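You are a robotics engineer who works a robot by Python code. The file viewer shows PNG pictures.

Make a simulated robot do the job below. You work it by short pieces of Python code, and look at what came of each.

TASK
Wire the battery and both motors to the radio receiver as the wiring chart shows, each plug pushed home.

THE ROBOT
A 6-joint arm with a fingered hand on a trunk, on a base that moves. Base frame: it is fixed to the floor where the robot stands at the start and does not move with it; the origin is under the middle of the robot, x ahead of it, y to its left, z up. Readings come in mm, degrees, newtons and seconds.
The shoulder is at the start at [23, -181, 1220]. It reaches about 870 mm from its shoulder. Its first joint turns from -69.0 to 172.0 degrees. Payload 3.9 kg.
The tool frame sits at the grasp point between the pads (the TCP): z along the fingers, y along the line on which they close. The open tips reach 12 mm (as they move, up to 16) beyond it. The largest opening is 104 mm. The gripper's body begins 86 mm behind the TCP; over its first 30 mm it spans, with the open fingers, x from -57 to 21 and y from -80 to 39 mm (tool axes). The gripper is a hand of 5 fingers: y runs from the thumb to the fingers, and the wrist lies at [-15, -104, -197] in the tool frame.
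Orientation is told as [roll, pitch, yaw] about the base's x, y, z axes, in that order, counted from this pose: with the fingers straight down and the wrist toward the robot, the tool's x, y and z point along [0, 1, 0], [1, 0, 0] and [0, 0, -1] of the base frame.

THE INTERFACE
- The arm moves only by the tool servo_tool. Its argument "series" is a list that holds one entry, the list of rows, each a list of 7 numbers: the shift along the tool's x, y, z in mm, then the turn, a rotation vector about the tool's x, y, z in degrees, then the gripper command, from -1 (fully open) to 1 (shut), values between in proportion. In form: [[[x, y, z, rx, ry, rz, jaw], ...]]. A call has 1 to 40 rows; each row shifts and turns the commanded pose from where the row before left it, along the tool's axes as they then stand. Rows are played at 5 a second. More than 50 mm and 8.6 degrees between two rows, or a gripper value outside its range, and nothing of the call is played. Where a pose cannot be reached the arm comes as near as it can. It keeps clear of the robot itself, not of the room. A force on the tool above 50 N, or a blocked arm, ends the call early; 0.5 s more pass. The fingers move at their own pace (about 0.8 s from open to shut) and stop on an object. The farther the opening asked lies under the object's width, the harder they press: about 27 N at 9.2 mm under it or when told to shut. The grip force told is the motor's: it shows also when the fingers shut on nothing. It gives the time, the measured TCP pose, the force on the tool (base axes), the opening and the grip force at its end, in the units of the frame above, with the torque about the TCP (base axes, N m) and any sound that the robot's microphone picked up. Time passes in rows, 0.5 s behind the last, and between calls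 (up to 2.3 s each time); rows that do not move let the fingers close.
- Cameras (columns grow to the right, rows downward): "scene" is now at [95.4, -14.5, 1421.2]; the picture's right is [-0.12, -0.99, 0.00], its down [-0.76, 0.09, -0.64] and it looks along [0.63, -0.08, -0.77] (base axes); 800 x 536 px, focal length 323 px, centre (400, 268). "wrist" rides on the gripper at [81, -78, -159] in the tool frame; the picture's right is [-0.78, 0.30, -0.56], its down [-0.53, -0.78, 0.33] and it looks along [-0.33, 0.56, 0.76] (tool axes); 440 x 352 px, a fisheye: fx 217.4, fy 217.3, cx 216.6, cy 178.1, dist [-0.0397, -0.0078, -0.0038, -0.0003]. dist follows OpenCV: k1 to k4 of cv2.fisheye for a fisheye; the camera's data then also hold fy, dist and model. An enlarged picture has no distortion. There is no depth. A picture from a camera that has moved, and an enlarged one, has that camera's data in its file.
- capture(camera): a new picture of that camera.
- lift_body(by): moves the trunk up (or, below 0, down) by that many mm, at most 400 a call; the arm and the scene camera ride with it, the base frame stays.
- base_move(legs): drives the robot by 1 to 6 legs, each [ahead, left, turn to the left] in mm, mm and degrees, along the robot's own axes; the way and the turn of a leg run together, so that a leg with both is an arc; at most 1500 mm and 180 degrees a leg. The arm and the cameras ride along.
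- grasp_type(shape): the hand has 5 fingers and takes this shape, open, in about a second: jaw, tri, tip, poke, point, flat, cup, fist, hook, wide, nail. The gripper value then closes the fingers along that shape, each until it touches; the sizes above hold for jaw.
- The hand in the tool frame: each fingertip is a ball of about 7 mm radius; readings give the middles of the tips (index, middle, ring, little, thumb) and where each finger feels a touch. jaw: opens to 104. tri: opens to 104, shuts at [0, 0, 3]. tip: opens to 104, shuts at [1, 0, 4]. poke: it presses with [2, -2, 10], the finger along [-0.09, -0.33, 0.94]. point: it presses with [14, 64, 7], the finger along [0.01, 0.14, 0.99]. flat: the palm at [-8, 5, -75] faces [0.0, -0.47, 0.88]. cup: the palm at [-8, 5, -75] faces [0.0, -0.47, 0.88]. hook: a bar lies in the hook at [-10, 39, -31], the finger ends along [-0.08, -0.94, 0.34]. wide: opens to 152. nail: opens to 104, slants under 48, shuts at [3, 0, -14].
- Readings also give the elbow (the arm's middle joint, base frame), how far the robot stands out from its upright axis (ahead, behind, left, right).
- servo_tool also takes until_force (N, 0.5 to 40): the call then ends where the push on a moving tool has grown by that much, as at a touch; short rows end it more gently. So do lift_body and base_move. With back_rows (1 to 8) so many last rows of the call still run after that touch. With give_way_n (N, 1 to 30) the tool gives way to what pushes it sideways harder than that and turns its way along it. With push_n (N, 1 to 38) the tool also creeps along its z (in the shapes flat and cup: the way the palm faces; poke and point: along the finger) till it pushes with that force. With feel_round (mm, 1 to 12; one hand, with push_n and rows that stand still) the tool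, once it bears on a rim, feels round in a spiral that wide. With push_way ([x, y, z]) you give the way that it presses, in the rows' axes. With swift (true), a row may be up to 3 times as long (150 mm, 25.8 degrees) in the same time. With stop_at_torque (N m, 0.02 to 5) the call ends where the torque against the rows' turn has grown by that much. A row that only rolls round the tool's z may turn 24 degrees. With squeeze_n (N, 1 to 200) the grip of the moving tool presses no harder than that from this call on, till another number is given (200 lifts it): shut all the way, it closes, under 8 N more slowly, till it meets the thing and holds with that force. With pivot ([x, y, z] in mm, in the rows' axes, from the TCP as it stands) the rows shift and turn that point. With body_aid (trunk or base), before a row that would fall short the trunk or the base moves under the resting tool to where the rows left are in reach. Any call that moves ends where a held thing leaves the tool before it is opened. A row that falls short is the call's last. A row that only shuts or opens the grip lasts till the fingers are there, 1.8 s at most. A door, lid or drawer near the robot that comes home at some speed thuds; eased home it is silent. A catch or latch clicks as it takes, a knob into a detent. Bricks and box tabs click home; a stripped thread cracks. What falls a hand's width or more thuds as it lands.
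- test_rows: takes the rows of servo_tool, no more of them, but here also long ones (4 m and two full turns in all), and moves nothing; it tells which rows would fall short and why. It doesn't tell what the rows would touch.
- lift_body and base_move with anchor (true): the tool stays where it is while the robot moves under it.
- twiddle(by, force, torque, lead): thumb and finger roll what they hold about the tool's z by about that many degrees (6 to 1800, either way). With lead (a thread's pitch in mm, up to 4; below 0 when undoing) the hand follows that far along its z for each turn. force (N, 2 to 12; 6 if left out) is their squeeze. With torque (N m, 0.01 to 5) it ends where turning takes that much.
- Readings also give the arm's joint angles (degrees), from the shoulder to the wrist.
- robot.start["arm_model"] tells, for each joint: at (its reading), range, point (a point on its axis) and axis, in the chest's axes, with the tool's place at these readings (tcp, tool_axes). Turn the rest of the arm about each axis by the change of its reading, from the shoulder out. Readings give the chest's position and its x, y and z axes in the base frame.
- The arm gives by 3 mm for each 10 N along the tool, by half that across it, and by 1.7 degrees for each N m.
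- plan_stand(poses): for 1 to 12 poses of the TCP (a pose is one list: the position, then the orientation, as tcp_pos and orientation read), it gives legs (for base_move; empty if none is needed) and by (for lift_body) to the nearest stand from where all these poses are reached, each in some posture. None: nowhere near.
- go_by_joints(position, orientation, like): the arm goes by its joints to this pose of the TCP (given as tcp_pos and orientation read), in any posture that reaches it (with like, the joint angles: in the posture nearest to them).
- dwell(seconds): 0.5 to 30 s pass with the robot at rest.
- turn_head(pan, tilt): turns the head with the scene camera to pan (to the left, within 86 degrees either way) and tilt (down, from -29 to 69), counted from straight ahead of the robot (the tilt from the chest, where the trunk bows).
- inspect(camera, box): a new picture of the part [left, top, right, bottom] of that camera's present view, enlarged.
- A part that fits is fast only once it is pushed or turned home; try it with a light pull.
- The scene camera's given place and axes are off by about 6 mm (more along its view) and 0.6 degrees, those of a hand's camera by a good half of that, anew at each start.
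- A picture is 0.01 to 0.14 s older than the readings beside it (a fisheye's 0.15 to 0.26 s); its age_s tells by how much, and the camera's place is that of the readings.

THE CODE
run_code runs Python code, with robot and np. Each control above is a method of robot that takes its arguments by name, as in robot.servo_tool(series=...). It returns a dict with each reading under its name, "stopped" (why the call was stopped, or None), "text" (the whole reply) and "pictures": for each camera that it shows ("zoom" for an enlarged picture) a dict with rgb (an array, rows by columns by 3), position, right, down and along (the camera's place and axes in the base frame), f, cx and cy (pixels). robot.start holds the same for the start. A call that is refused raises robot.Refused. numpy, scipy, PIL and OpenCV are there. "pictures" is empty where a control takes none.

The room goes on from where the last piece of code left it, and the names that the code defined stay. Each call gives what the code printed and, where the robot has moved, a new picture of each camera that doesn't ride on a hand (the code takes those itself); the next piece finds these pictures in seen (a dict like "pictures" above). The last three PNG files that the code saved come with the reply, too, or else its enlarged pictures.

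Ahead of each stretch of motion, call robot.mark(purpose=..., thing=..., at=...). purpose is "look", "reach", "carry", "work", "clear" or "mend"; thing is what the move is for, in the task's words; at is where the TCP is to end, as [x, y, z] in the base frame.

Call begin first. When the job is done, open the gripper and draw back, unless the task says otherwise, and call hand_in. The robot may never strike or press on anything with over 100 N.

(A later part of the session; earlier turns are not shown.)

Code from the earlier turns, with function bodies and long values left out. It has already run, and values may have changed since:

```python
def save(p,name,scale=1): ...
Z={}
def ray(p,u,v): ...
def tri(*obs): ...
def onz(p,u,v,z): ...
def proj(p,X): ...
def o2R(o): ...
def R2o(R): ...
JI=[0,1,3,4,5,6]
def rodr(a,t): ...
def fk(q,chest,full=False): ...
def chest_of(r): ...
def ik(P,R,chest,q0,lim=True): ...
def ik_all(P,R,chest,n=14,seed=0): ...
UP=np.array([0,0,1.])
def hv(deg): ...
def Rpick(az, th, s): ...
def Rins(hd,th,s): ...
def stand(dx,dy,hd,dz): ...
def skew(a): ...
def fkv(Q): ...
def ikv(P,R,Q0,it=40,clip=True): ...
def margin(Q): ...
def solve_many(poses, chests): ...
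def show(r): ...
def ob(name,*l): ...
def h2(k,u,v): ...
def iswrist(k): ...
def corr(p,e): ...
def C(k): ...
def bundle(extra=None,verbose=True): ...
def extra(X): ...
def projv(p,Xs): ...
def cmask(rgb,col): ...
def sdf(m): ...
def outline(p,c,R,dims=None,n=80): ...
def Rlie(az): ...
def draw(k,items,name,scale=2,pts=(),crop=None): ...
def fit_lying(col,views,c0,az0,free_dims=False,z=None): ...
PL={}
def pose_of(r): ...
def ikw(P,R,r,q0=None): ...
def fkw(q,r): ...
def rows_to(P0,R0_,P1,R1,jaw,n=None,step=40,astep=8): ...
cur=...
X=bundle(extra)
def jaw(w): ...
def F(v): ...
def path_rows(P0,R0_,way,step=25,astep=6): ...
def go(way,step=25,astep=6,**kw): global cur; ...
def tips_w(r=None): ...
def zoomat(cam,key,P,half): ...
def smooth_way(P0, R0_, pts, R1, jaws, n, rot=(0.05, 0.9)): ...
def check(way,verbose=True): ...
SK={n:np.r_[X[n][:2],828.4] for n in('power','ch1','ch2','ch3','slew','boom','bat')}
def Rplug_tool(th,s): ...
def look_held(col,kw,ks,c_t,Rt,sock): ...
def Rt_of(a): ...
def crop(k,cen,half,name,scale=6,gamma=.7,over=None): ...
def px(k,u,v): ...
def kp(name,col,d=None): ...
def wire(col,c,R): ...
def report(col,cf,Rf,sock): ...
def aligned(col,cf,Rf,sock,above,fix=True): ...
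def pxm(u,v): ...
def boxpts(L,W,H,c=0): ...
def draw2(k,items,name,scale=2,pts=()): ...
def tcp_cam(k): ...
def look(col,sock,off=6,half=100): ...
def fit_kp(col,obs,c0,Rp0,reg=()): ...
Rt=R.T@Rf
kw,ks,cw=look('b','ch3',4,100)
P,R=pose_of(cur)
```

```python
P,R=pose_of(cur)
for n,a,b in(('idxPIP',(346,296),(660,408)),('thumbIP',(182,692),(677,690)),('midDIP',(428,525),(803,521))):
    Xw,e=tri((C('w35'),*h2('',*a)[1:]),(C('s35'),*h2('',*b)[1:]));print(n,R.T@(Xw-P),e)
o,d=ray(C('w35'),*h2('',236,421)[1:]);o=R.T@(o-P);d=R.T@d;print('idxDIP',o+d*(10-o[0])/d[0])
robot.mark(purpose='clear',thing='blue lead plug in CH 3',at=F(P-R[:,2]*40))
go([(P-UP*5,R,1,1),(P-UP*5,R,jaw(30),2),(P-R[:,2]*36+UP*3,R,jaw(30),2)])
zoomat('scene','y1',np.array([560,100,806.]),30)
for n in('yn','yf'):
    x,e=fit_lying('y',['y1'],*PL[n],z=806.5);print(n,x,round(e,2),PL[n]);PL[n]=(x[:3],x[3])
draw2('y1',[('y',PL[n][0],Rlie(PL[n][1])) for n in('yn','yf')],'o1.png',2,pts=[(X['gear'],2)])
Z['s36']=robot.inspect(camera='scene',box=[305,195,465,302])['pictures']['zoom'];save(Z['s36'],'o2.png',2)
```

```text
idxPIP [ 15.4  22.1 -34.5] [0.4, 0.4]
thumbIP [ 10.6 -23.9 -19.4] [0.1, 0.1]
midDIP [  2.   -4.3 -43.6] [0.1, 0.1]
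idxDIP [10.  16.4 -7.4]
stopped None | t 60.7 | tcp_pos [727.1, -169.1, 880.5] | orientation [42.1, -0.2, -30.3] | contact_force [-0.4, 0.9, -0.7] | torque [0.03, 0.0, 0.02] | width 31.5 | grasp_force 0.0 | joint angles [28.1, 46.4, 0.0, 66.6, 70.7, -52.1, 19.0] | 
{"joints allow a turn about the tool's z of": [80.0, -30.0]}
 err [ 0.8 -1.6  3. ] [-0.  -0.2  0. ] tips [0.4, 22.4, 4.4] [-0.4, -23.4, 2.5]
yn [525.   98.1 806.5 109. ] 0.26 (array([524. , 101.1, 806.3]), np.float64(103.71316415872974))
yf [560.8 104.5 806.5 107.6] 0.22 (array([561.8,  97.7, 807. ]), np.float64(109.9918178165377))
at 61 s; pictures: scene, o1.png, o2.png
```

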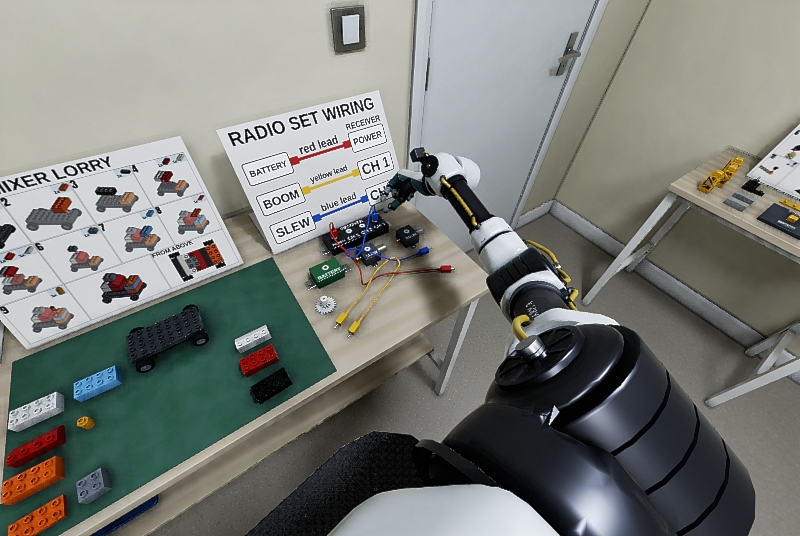

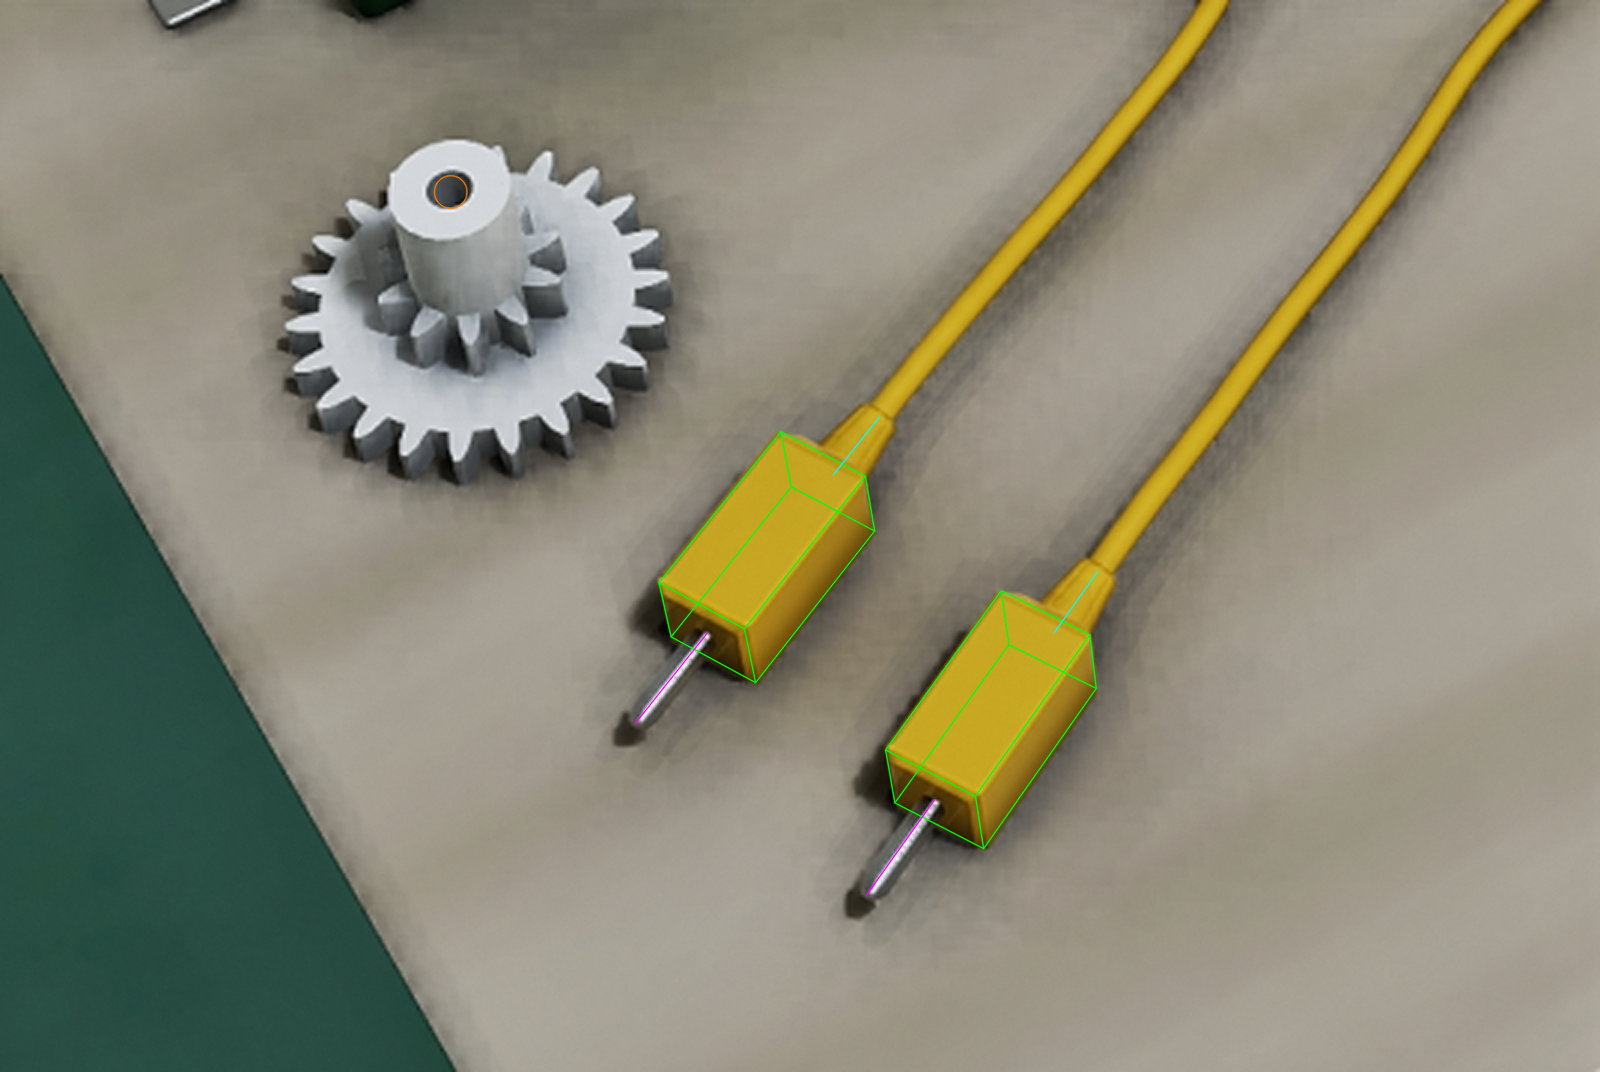

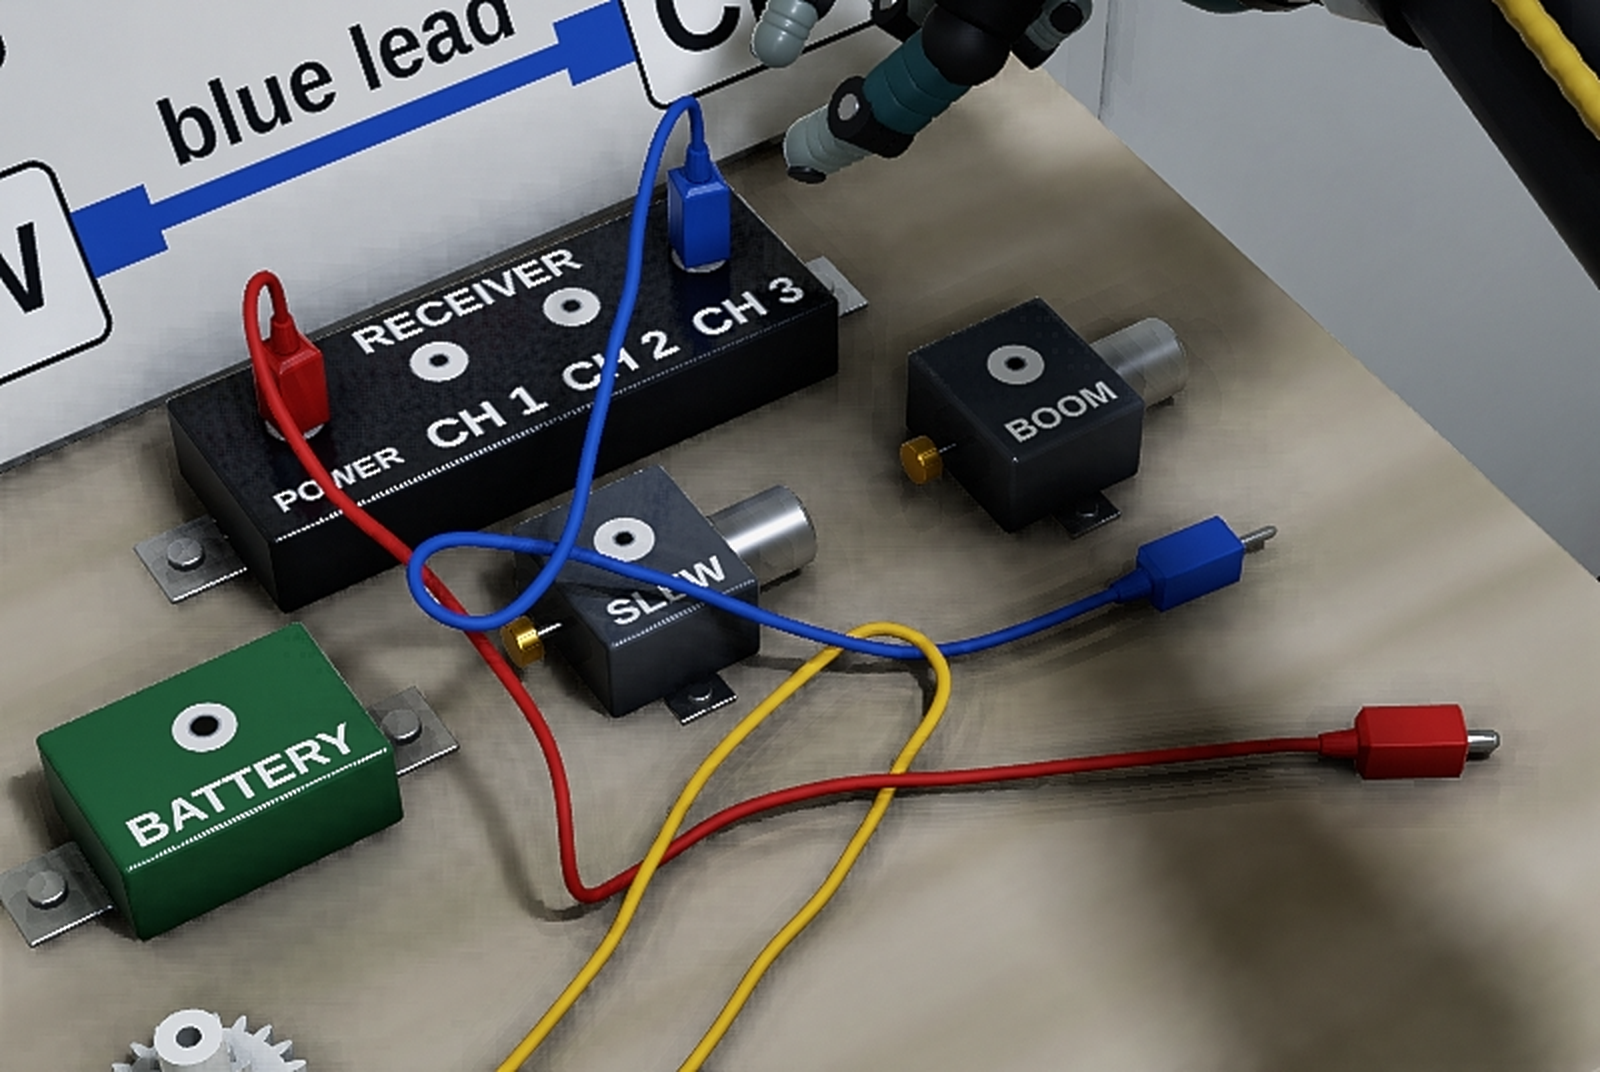

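```python
THA=47
c,az=PL['yf'];Rg=Rpick(az,THA,1)
P,R=pose_of(cur)
Pg=c-hv(az)*1+UP*1-Rg@np.array([0,1,3.8])
way=smooth_way(P,R,[P+[-25,-8,35],[620,-30,925],Pg+[6,-18,62],Pg+UP*20],Rg,jaw(21),20,rot=(0.1,0.8))
check(way)
a_t=Rplug_tool(THA,1)
for hd in(-15,0,10,20,30):
    Ri=Rins(hd,THA,1)
    print(hd,[ikw(SK[s]+UP*15,Ri,cur,[25,10,90,45,-80,-95]) for s in('ch1','boom')])
```

```text
[[ 722. -173.  888.   28.   48.   67.   72.  -52.   19.    0. 1042.]
 [ 710. -178.  907.   28.   51.   67.   78.  -56.   16.    0. 1061.]
 [ 691. -168.  924.   27.   55.   69.   86.  -60.   10.    0. 1079.]
 [ 667. -131.  933.   19.   59.   79.   94.  -59.   10.    0. 1087.]
 [ 639.  -73.  931.    9.   64.   91.   99.  -54.   12.    0. 1085.]
 [ 612.  -12.  921.    1.   66.  102.  101.  -50.   13.    0. 1075.]
 [ 588.   38.  905.   -1.   62.  108.   98.  -52.   12.    0. 1059.]
 [ 572.   72.  884.    0.   55.  109.   94.  -59.    7.    0. 1038.]
 [ 564.   90.  860.    1.   49.  108.   91.  -64.    4.    0. 1014.]
 [ 562.   98.  839.    1.   45.  107.   88.  -64.    2.    0.  992.]]
[561. 101. 830.   1.  43. 106.  87. -65.   1.   0. 984.]
max row 34.7 3.4 margin 35.0 max dq 6.0
every row is in reach
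-15 [(array([  24.6,   35.5,   79.4,   70.7,  -58.6, -105.1]), np.float64(2.2150029817531193e-13)), (array([   7.7,   59.6,   78. ,  105.6,  -50.5, -120.5]), np.float64(4.124855082847765e-13))]
0 [(array([  34.2,   36.4,   64.5,   81.4,  -72.7, -125.8]), np.float64(1.391179374228014e-13)), (array([  23.3,   54.2,   60.3,  104.4,  -74.6, -138. ]), np.float64(1.3156139459841417e-13))]
10 [(array([  44.8,   34.9,   48.4,   81.1,  -83.8, -140.1]), np.float64(5.602714656481302e-13)), (array([  39.3,   49.3,   41.5,   94.5,  -91. , -151.3]), np.float64(1.8092148149337507e-13))]
20 [(array([  68.7,   31.5,    9. ,   68.1,  -91.4, -165.4]), np.float64(18.82939768034176)), (array([  46.7,   46.2,   34.9,   87.9, -104.4, -159.4]), np.float64(42.57766083471435))]
30 [(array([  67.9,   30. ,   12.5,   64.9, -102.9, -169.7]), np.float64(62.634202649221514)), (array([  52.5,   43.4,   30.2,   78.6, -115. , -163.3]), np.float64(74.47638235820527))]
at 61 s; pictures: scene
```

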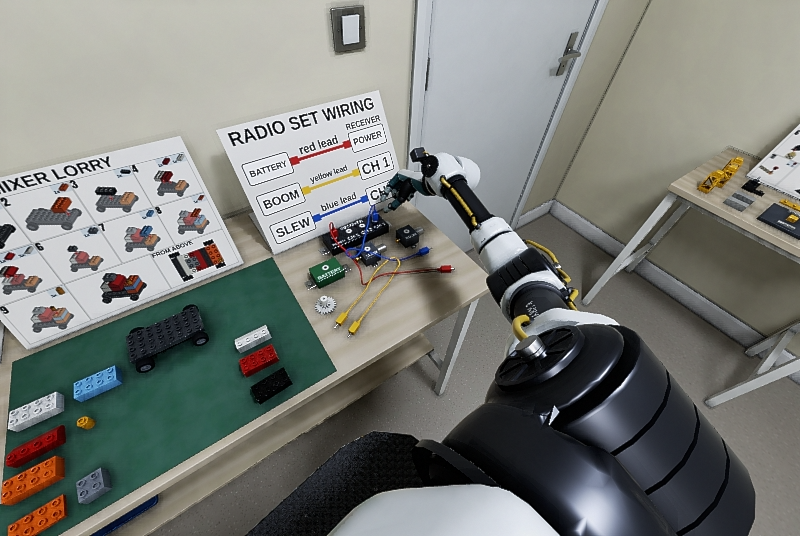

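```python
robot.mark(purpose='reach',thing='yellow lead plug',at=F(Pg))
go(way)
print(tips_w()[::4],tips_w()[1:4])
zoomat('wrist','w40',c+UP*10,45)
x,e=fit_lying('y',['w40'],c,az,z=806.5);print(x,e,c,az)
its=[('y',PL[n][0],Rlie(PL[n][1])) for n in('yn','yf')]
draw2('w40',its,'o1.png',2,pts=[(t,7) for t in tips_w()[::4]]+[(X['gear'],2)])
zoomat('scene','y2',c+UP*15,30);draw2('y2',its,'o2.png',2,pts=[(t,7) for t in tips_w()[::4]])
print(tcp_cam('w40'),pose_of(cur)[0],fkw(np.array(cur['joint angles'])[JI],cur)[0]+[0,-2.5,-2.6],Pg+UP*20)
```

```text
stopped None | t 65.2 | tcp_pos [558.6, 101.6, 832.7] | orientation [43.0, 0.0, 17.5] | contact_force [0.3, -0.3, 0.7] | torque [0.0, 0.0, -0.03] | width 19.7 | grasp_force 0.2 | joint angles [0.0, 43.8, 0.0, 107.2, 86.6, -64.3, 2.3] | 
{"joints allow a turn about the tool's z of": [70.0, -70.0]}
 err [-2.4  0.8  2.4] [ 0.   0.  -0.1] tips [0.6, 16.7, 4.2] [0.4, -18.4, 2.2]
[array([573.5, 109.8, 830. ]), array([540.5,  97.8, 831.4])] [array([566.9,  64. , 860.5]), array([568.5,  46.1, 856. ]), array([571.7,  33.2, 852.9])]
[559.3 106.8 806.5 107.5] 0.2990916375353288 [560.8 104.5 806.5] 107.61984693398189
[559.  103.1 831. ] [558.6 101.6 832.7] [558.7 103.1 832.4] [561.  100.8 830.3]
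at 65 s; pictures: scene, o1.png, o2.png
```

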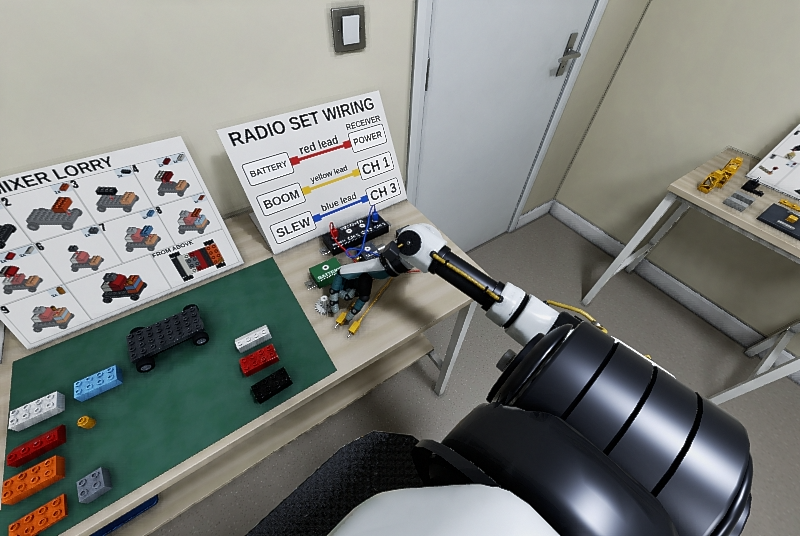

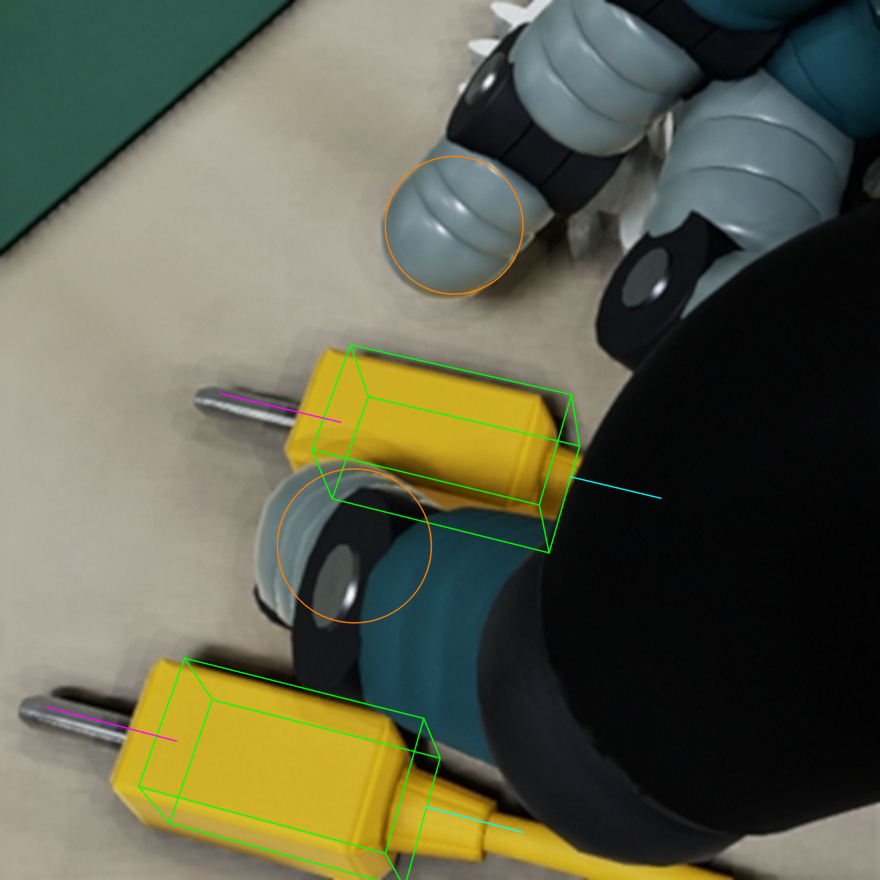

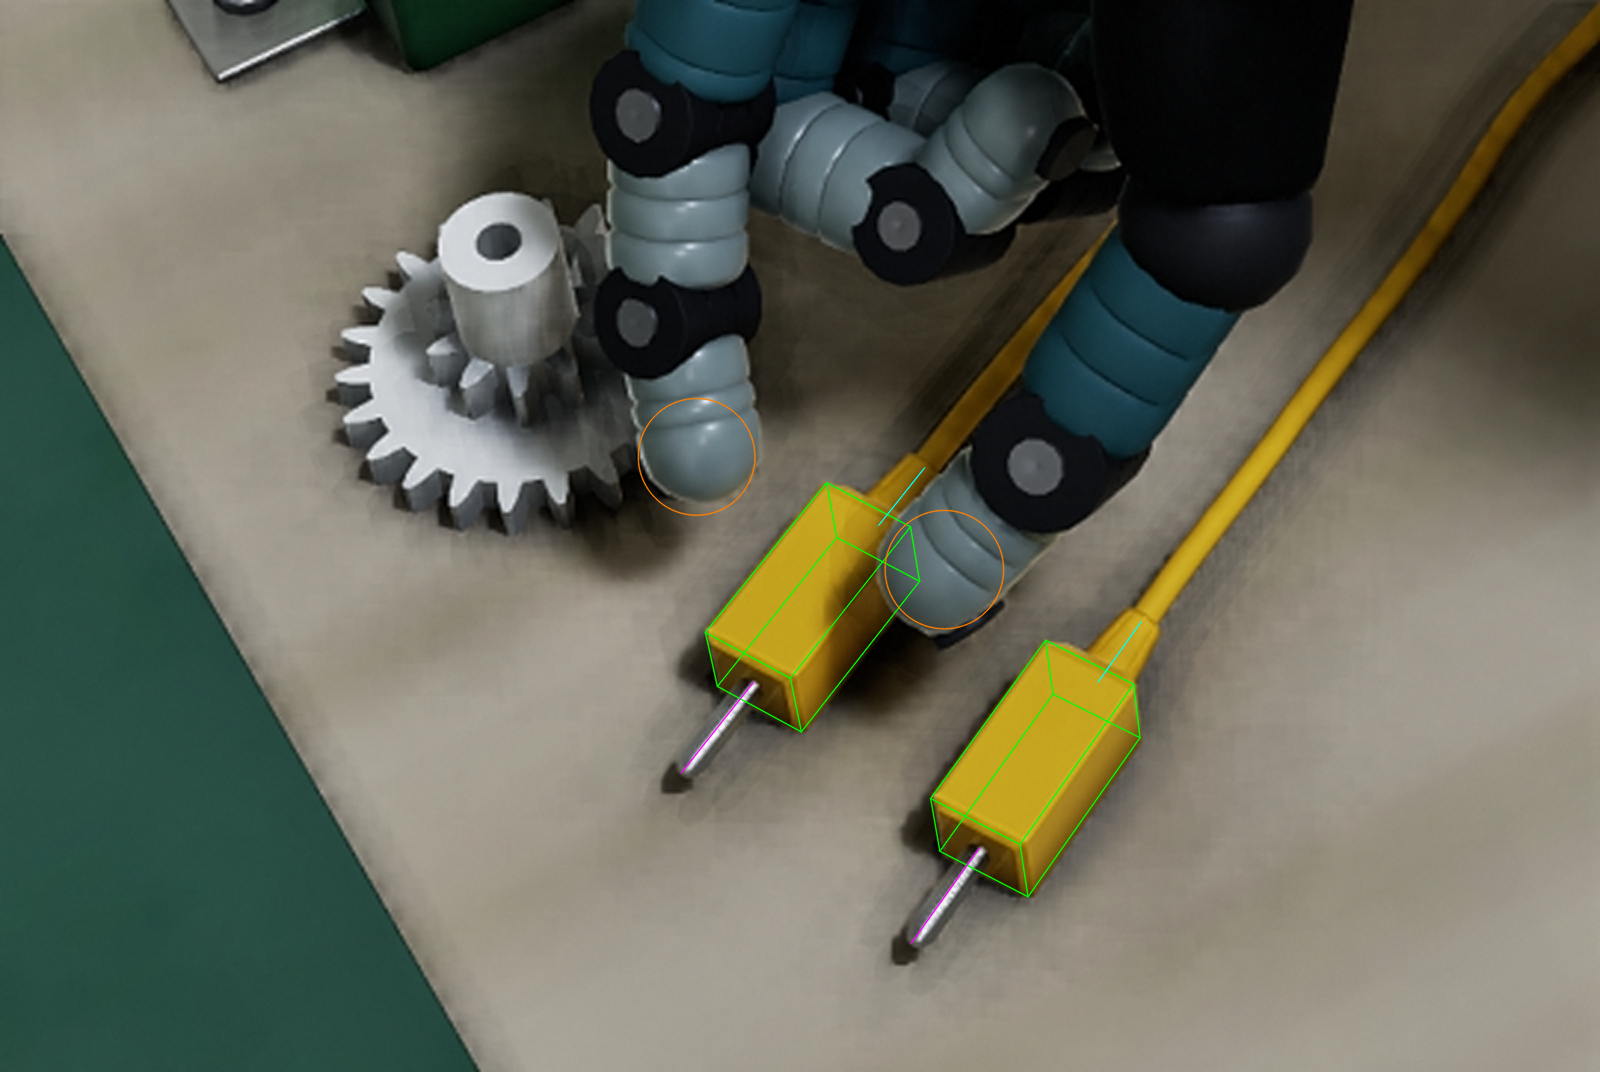

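```python
P,R=pose_of(cur)
d=np.array([1.5,-0.2,0])
go([(P+d-UP*16,R,jaw(21),2),(P+d-UP*26,R,jaw(21),6)],until_force=2.5)
print(tips_w()[::4])
zoomat('wrist','w41',c+UP*3,45);draw2('w41',its,'o1.png',2,pts=[(t,7) for t in tips_w()[::4]])
zoomat('scene','y3',c+UP*15,30);draw2('y3',its,'o2.png',1,pts=[(t,7) for t in tips_w()[::4]])
```

```text
stopped stopped in row 6: the force on the tool changed by as much as was asked; the commanded pose now lies on the row's line, as far along as the tool got | t 67.2 | tcp_pos [560.0, 101.2, 811.8] | orientation [43.0, 0.0, 17.5] | contact_force [0.7, -0.2, 1.5] | torque [0.0, 0.0, 0.01] | width 20.6 | grasp_force 0.0 | joint angles [0.9, 40.6, 0.0, 103.9, 85.0, -65.5, -0.7] | 
{'touch': [None, None, None, None, [-4.7, -20.1, 12.8]], "joints allow a turn about the tool's z of": [80.0, -70.0], 'stopped in row 6': "the force on the tool changed by as much as was asked; the commanded pose now lies on the row's line, as far along as the tool got"}
 err [-0.1 -0.2  5.1] [0. 0. 0.] tips [0.6, 16.7, 4.2] [0.4, -18.4, 2.2]
[array([574.9, 109.4, 809.1]), array([541.9,  97.4, 810.5])]
at 67 s; pictures: scene, o1.png, o2.png
```

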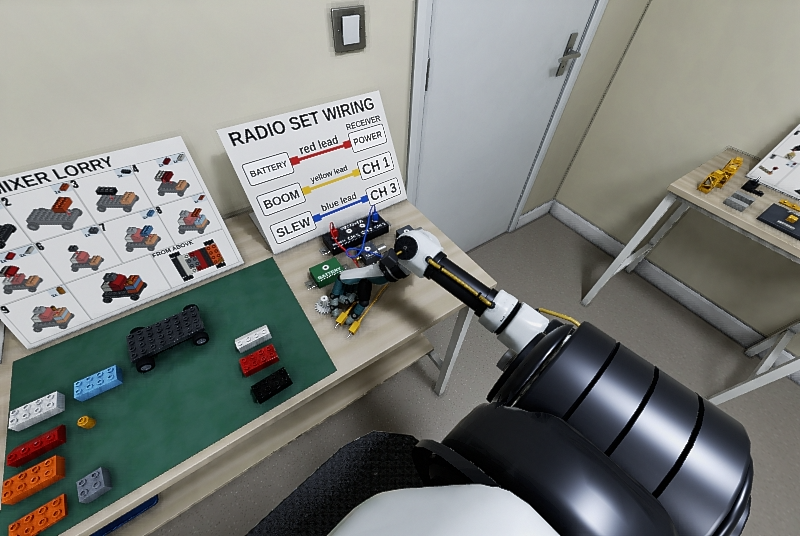

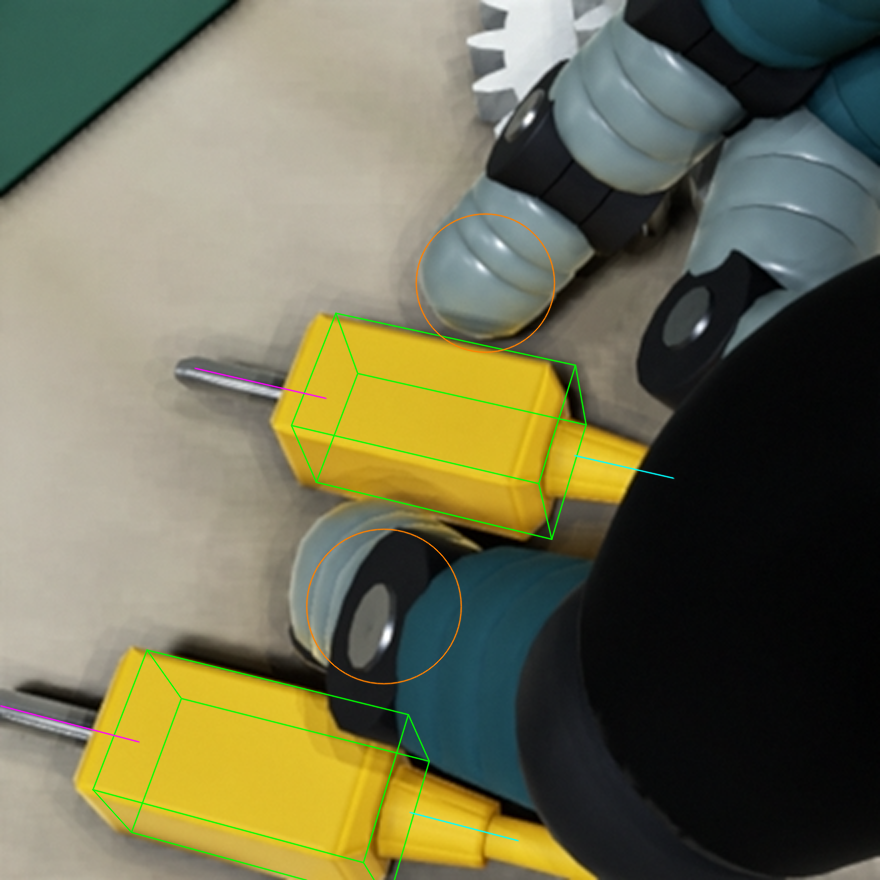

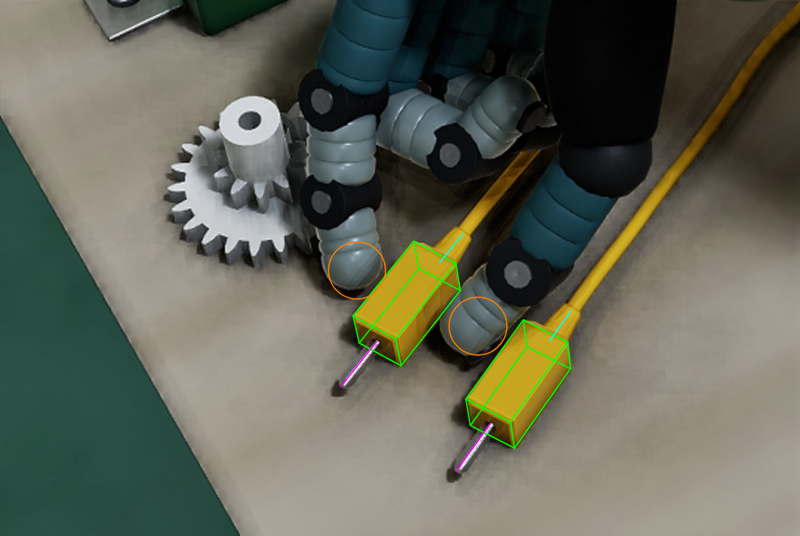

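```python
P,R=pose_of(cur)
go([(P+[0.3,0.5,0.2],R,1,1),(P+[0.3,0.5,0.2],R,1,2)])
zoomat('wrist','w42',c+UP*3,45);draw2('w42',its,'o1.png',2)
P,R=pose_of(cur)
a_t=Rplug_tool(THA,1);Rt=Rt_of(a_t);c_t=np.array([0,-1,4.5])+a_t*1.5
Ri=Rins(3,THA,1)
Phov=SK['ch1']+UP*10-Ri@(c_t+a_t*27.2)
way=smooth_way(P,R,[P+[0,-6,45],[625,15,915],Phov+[-40,2,55],Phov+[-6,0,30],Phov],Ri,1,26,rot=(0.12,0.85))
check(way)
```

```text
stopped None | t 70.0 | tcp_pos [561.2, 101.6, 810.3] | orientation [43.0, 0.0, 17.5] | contact_force [-0.1, 0.0, 0.6] | torque [0.02, 0.04, 0.0] | width 9.6 | grasp_force 11.9 | joint angles [1.0, 40.5, 0.0, 103.6, 84.9, -65.7, -0.9] | 
{'mean force': [0.05, 0.31, 0.24], 'touch': [[0.7, 7.3, 5.1], None, None, None, [0.4, -6.3, 3.0]], "joints allow a turn about the tool's z of": [80.0, -70.0]}
 err [ 0.9 -0.1 -1.7] [0. 0. 0.] tips [2.0, 11.1, 3.7] [0.3, -11.4, 2.9]
[[ 560.  102.  817.    1.   42.  104.   86.  -65.   -1.    0.  971.]
 [ 559.   99.  843.   -0.   46.  108.   88.  -64.   -1.    0.  996.]
 [ 570.   84.  873.    1.   51.  112.   89.  -62.  -13.    0. 1016.]
 [ 599.   47.  901.    7.   54.  108.   92.  -65.  -30.    0. 1026.]
 [ 639.   -2.  921.   17.   53.   99.   93.  -71.  -51.    0. 1023.]
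 [ 681.  -44.  930.   27.   49.   87.   90.  -77.  -74.    0. 1005.]
 [ 719.  -62.  921.   33.   44.   77.   86.  -80.  -97.    0.  969.]
 [ 744.  -62.  899.   35.   40.   71.   84.  -78. -120.    0.  920.]
 [ 749.  -62.  876.   36.   38.   67.   83.  -77. -124.    0.  897.]]
[ 749.  -62.  870.   36.   38.   66.   83.  -77. -125.    0.  891.]
max row 22.4 5.9 margin 32.0 max dq 8.0
every row is in reach
at 70 s; pictures: scene, o1.png
```

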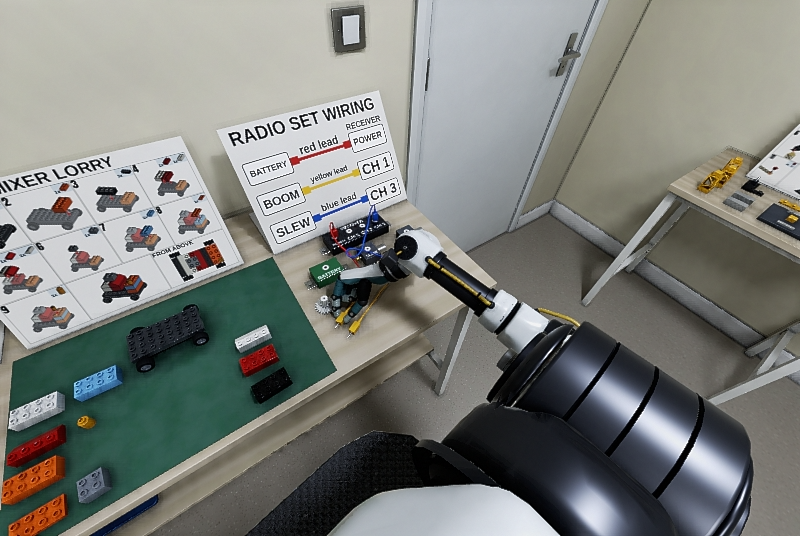

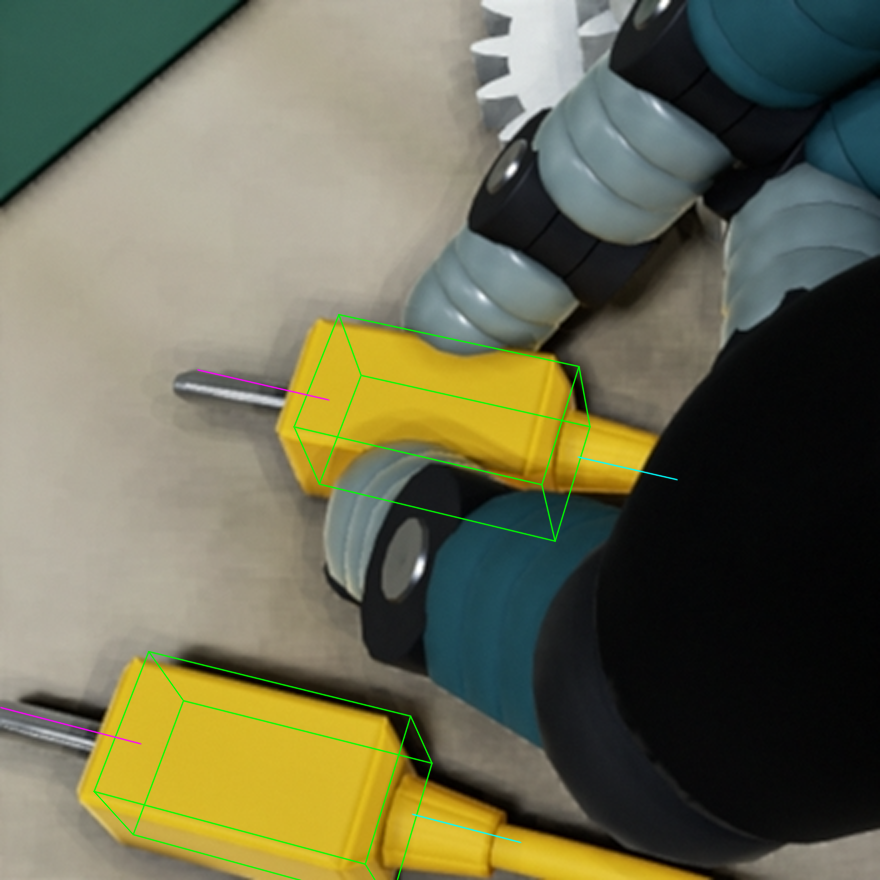

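```python
robot.mark(purpose='carry',thing='yellow lead plug to CH 1',at=F(Phov-UP*24))
go(way)
P,R=pose_of(cur);cw=P+R@c_t
zoomat('wrist','w43',cw-UP*10,48);zoomat('scene','s43',cw-UP*10,45)
draw2('w43',[('y',cw,R@Rt)],'o1.png',2,pts=[(SK['ch1'],2)]);draw2('s43',[('y',cw,R@Rt)],'o2.png',2,pts=[(SK['ch1'],2)])
```

```text
stopped None | t 75.7 | tcp_pos [751.2, -63.1, 872.4] | orientation [-46.7, 0.1, 93.0] | contact_force [-0.1, 0.0, 0.2] | torque [0.02, -0.01, -0.01] | width 8.7 | grasp_force 12.4 | joint angles [35.6, 37.9, 0.0, 67.6, 82.3, -77.0, -123.6] | 
{'touch': [[1.0, 7.0, 4.0], None, None, None, [1.8, -6.2, 3.1]], "joints allow a turn about the tool's z of": [80.0, -60.0]}
 err [ 2.1 -0.9  2.2] [-0.1  0.3 -0. ] tips [0.9, 10.8, 4.3] [0.3, -11.4, 2.9]
at 76 s; pictures: scene, o1.png, o2.png
```

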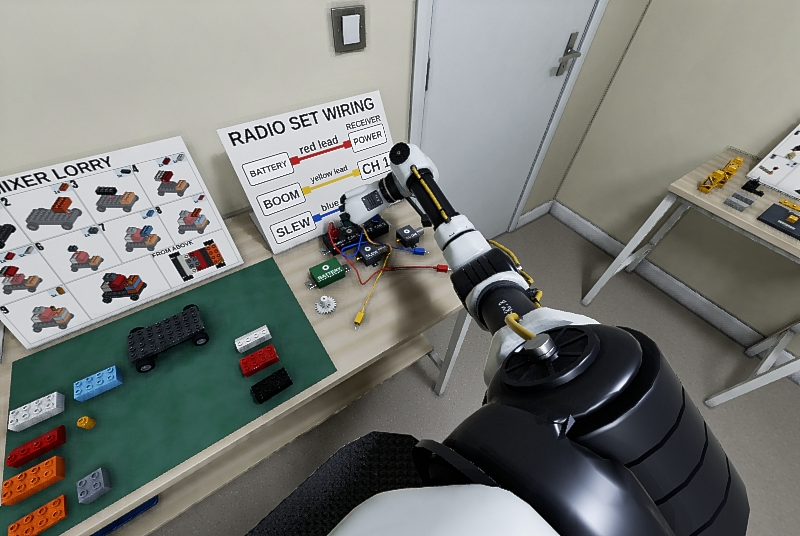

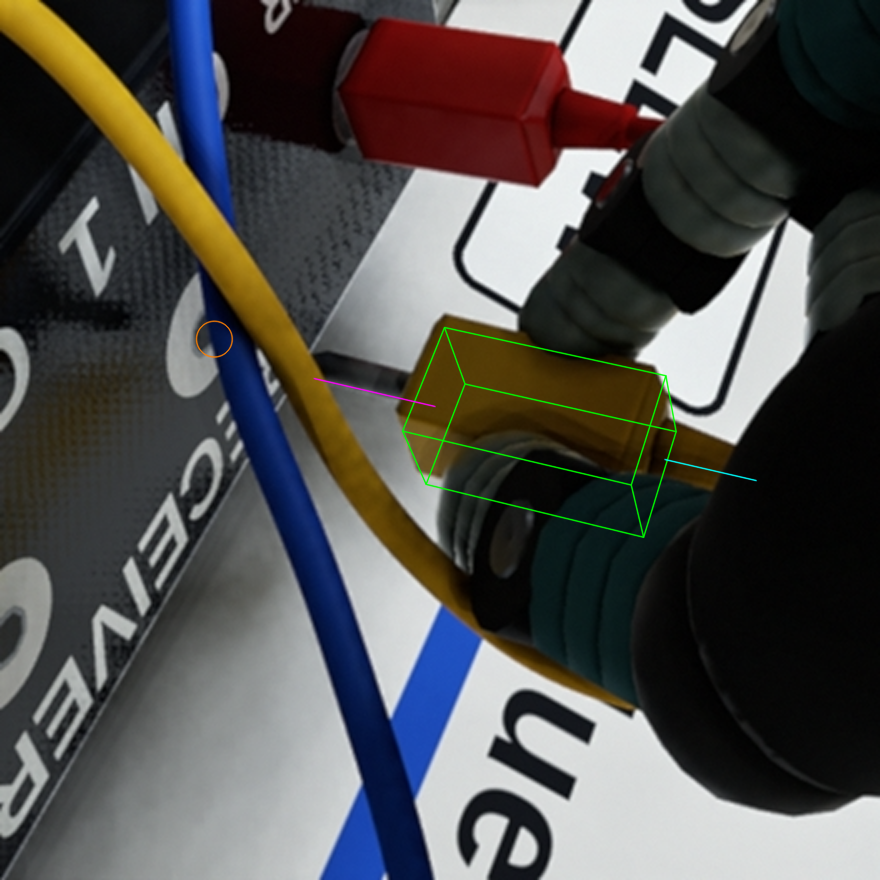

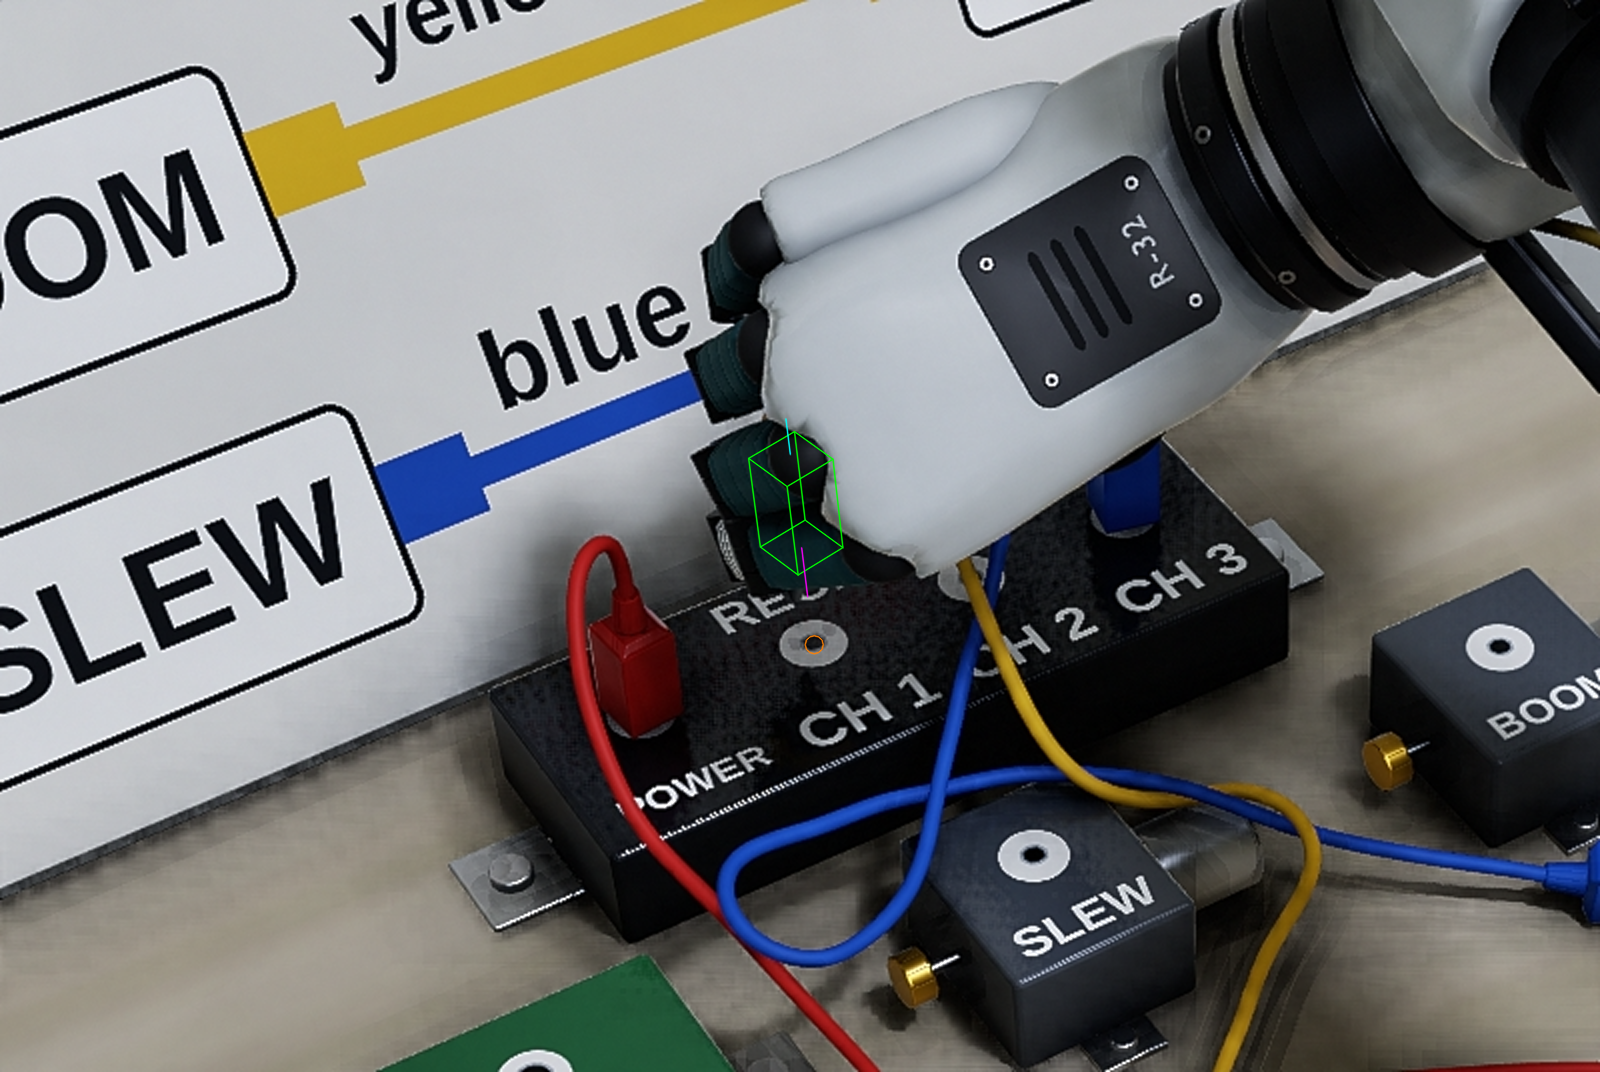

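```python
zoomat('wrist','w43b',cw-UP*8,30);zoomat('wrist','w43c',(SK['ch1']+SK['ch2'])/2,45)
crop('w43b',(220,220),220,'o1.png',2,gamma=.55);crop('w43c',(220,220),220,'o2.png',2,gamma=.7)
print([ (n,(projv(C('w43c'),SK[n])[0]*2).round()) for n in('ch1','ch2','power','ch3')])
zoomat('scene','s43b',SK['ch1']+UP*8,24);crop('s43b',SK['ch1']+UP*8,100,'o3.png',5,gamma=.6)
```

```text
[('ch1', array([581., 254.])), ('ch2', array([392., 553.])), ('power', array([731.,  21.])), ('ch3', array([125., 972.]))]
at 76 s; pictures: o1.png, o2.png, o3.png
```

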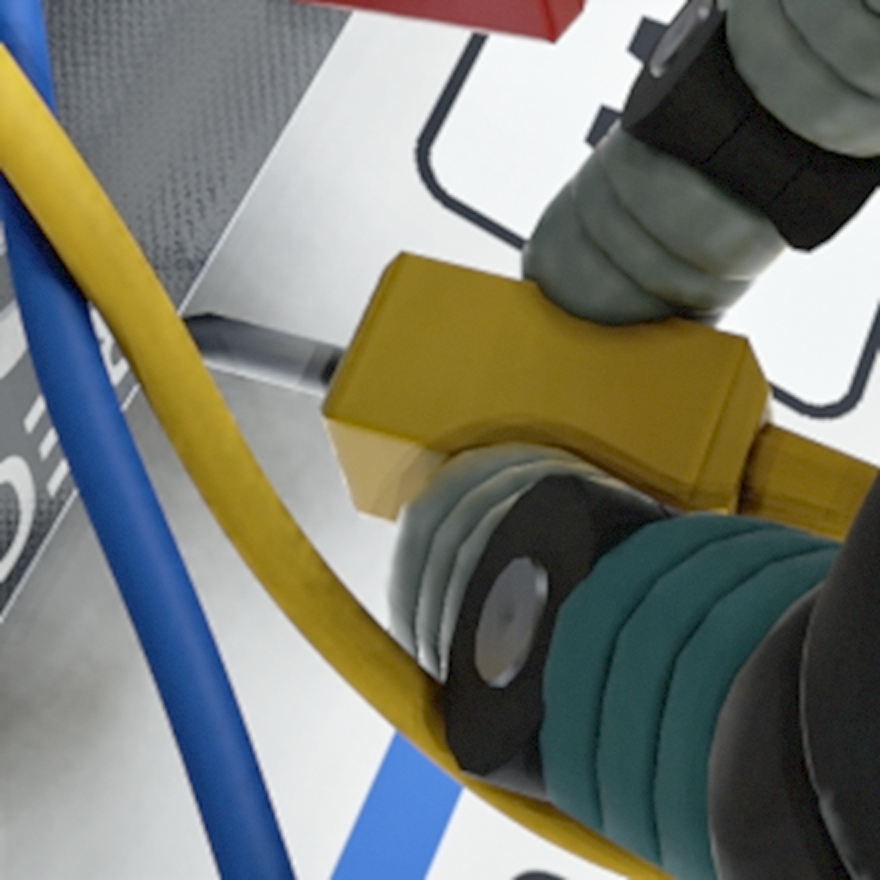

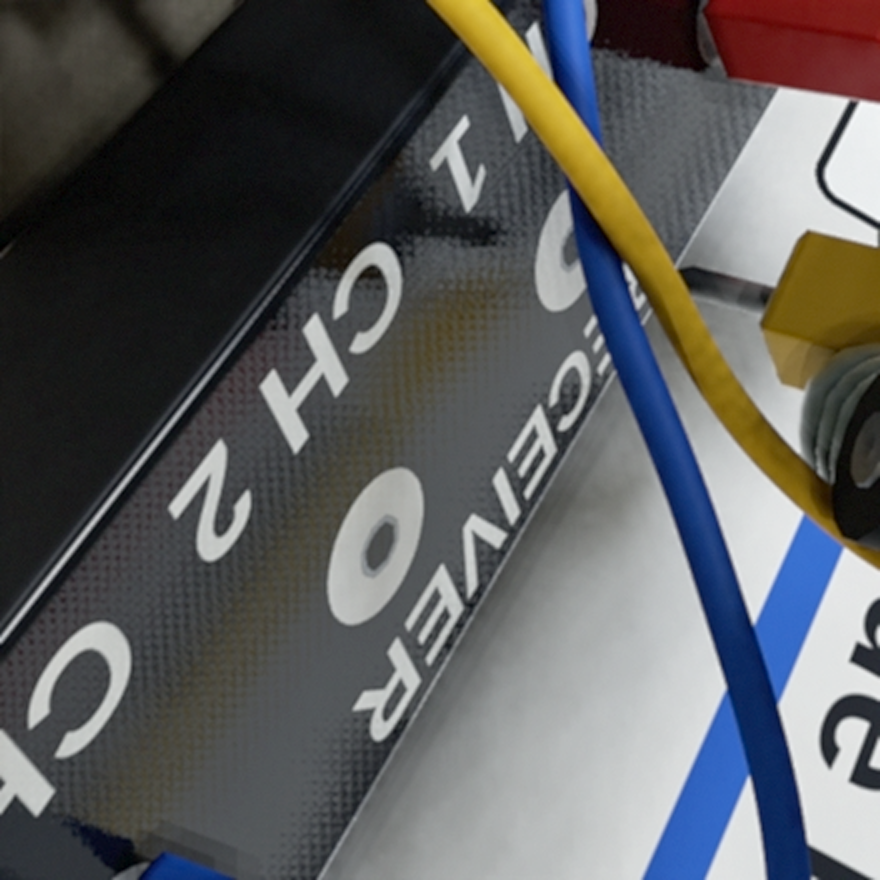

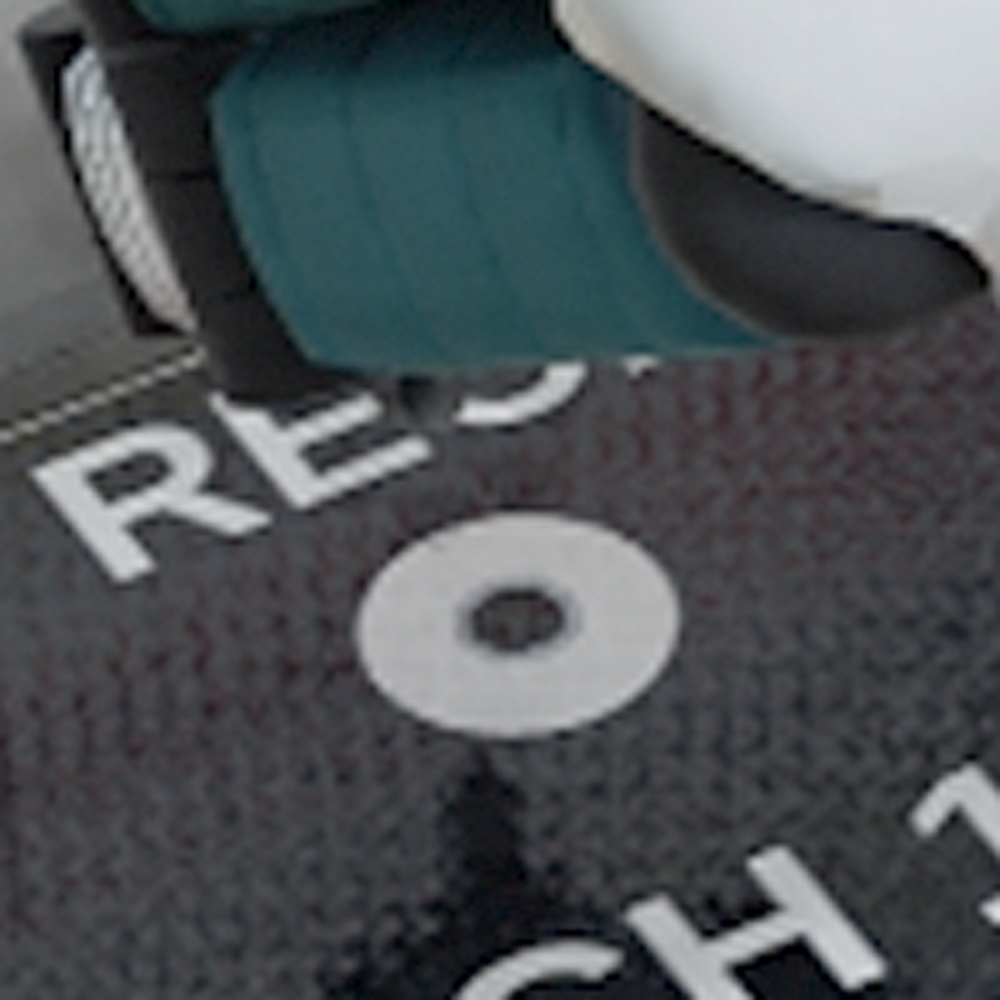

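```python
obs=[(n,px('w43b',u,v)) for n,u,v in[('f++',402,250),('f-+',322,412),('f--',358,512),('r++',748,338),('r-+',697,505),('ball',213,338)]]
obs+=[('ball',px('s43b',413,392))]
print([ (n,(projv(C('w43b'),cw+R@Rt@kp(n,'y'))[0]*2).round()) for n in('f++','f-+','f--','f+-','r++','r-+','r+-','r--','ball')])
```

```text
[('f++', array([433., 365.])), ('f-+', array([369., 531.])), ('f--', array([331., 443.])), ('f+-', array([399., 272.])), ('r++', array([781., 444.])), ('r-+', array([728., 618.])), ('r+-', array([765., 352.])), ('r--', array([707., 532.])), ('ball', array([207., 362.]))]
at 76 s; pictures: none, as the robot has not moved
```

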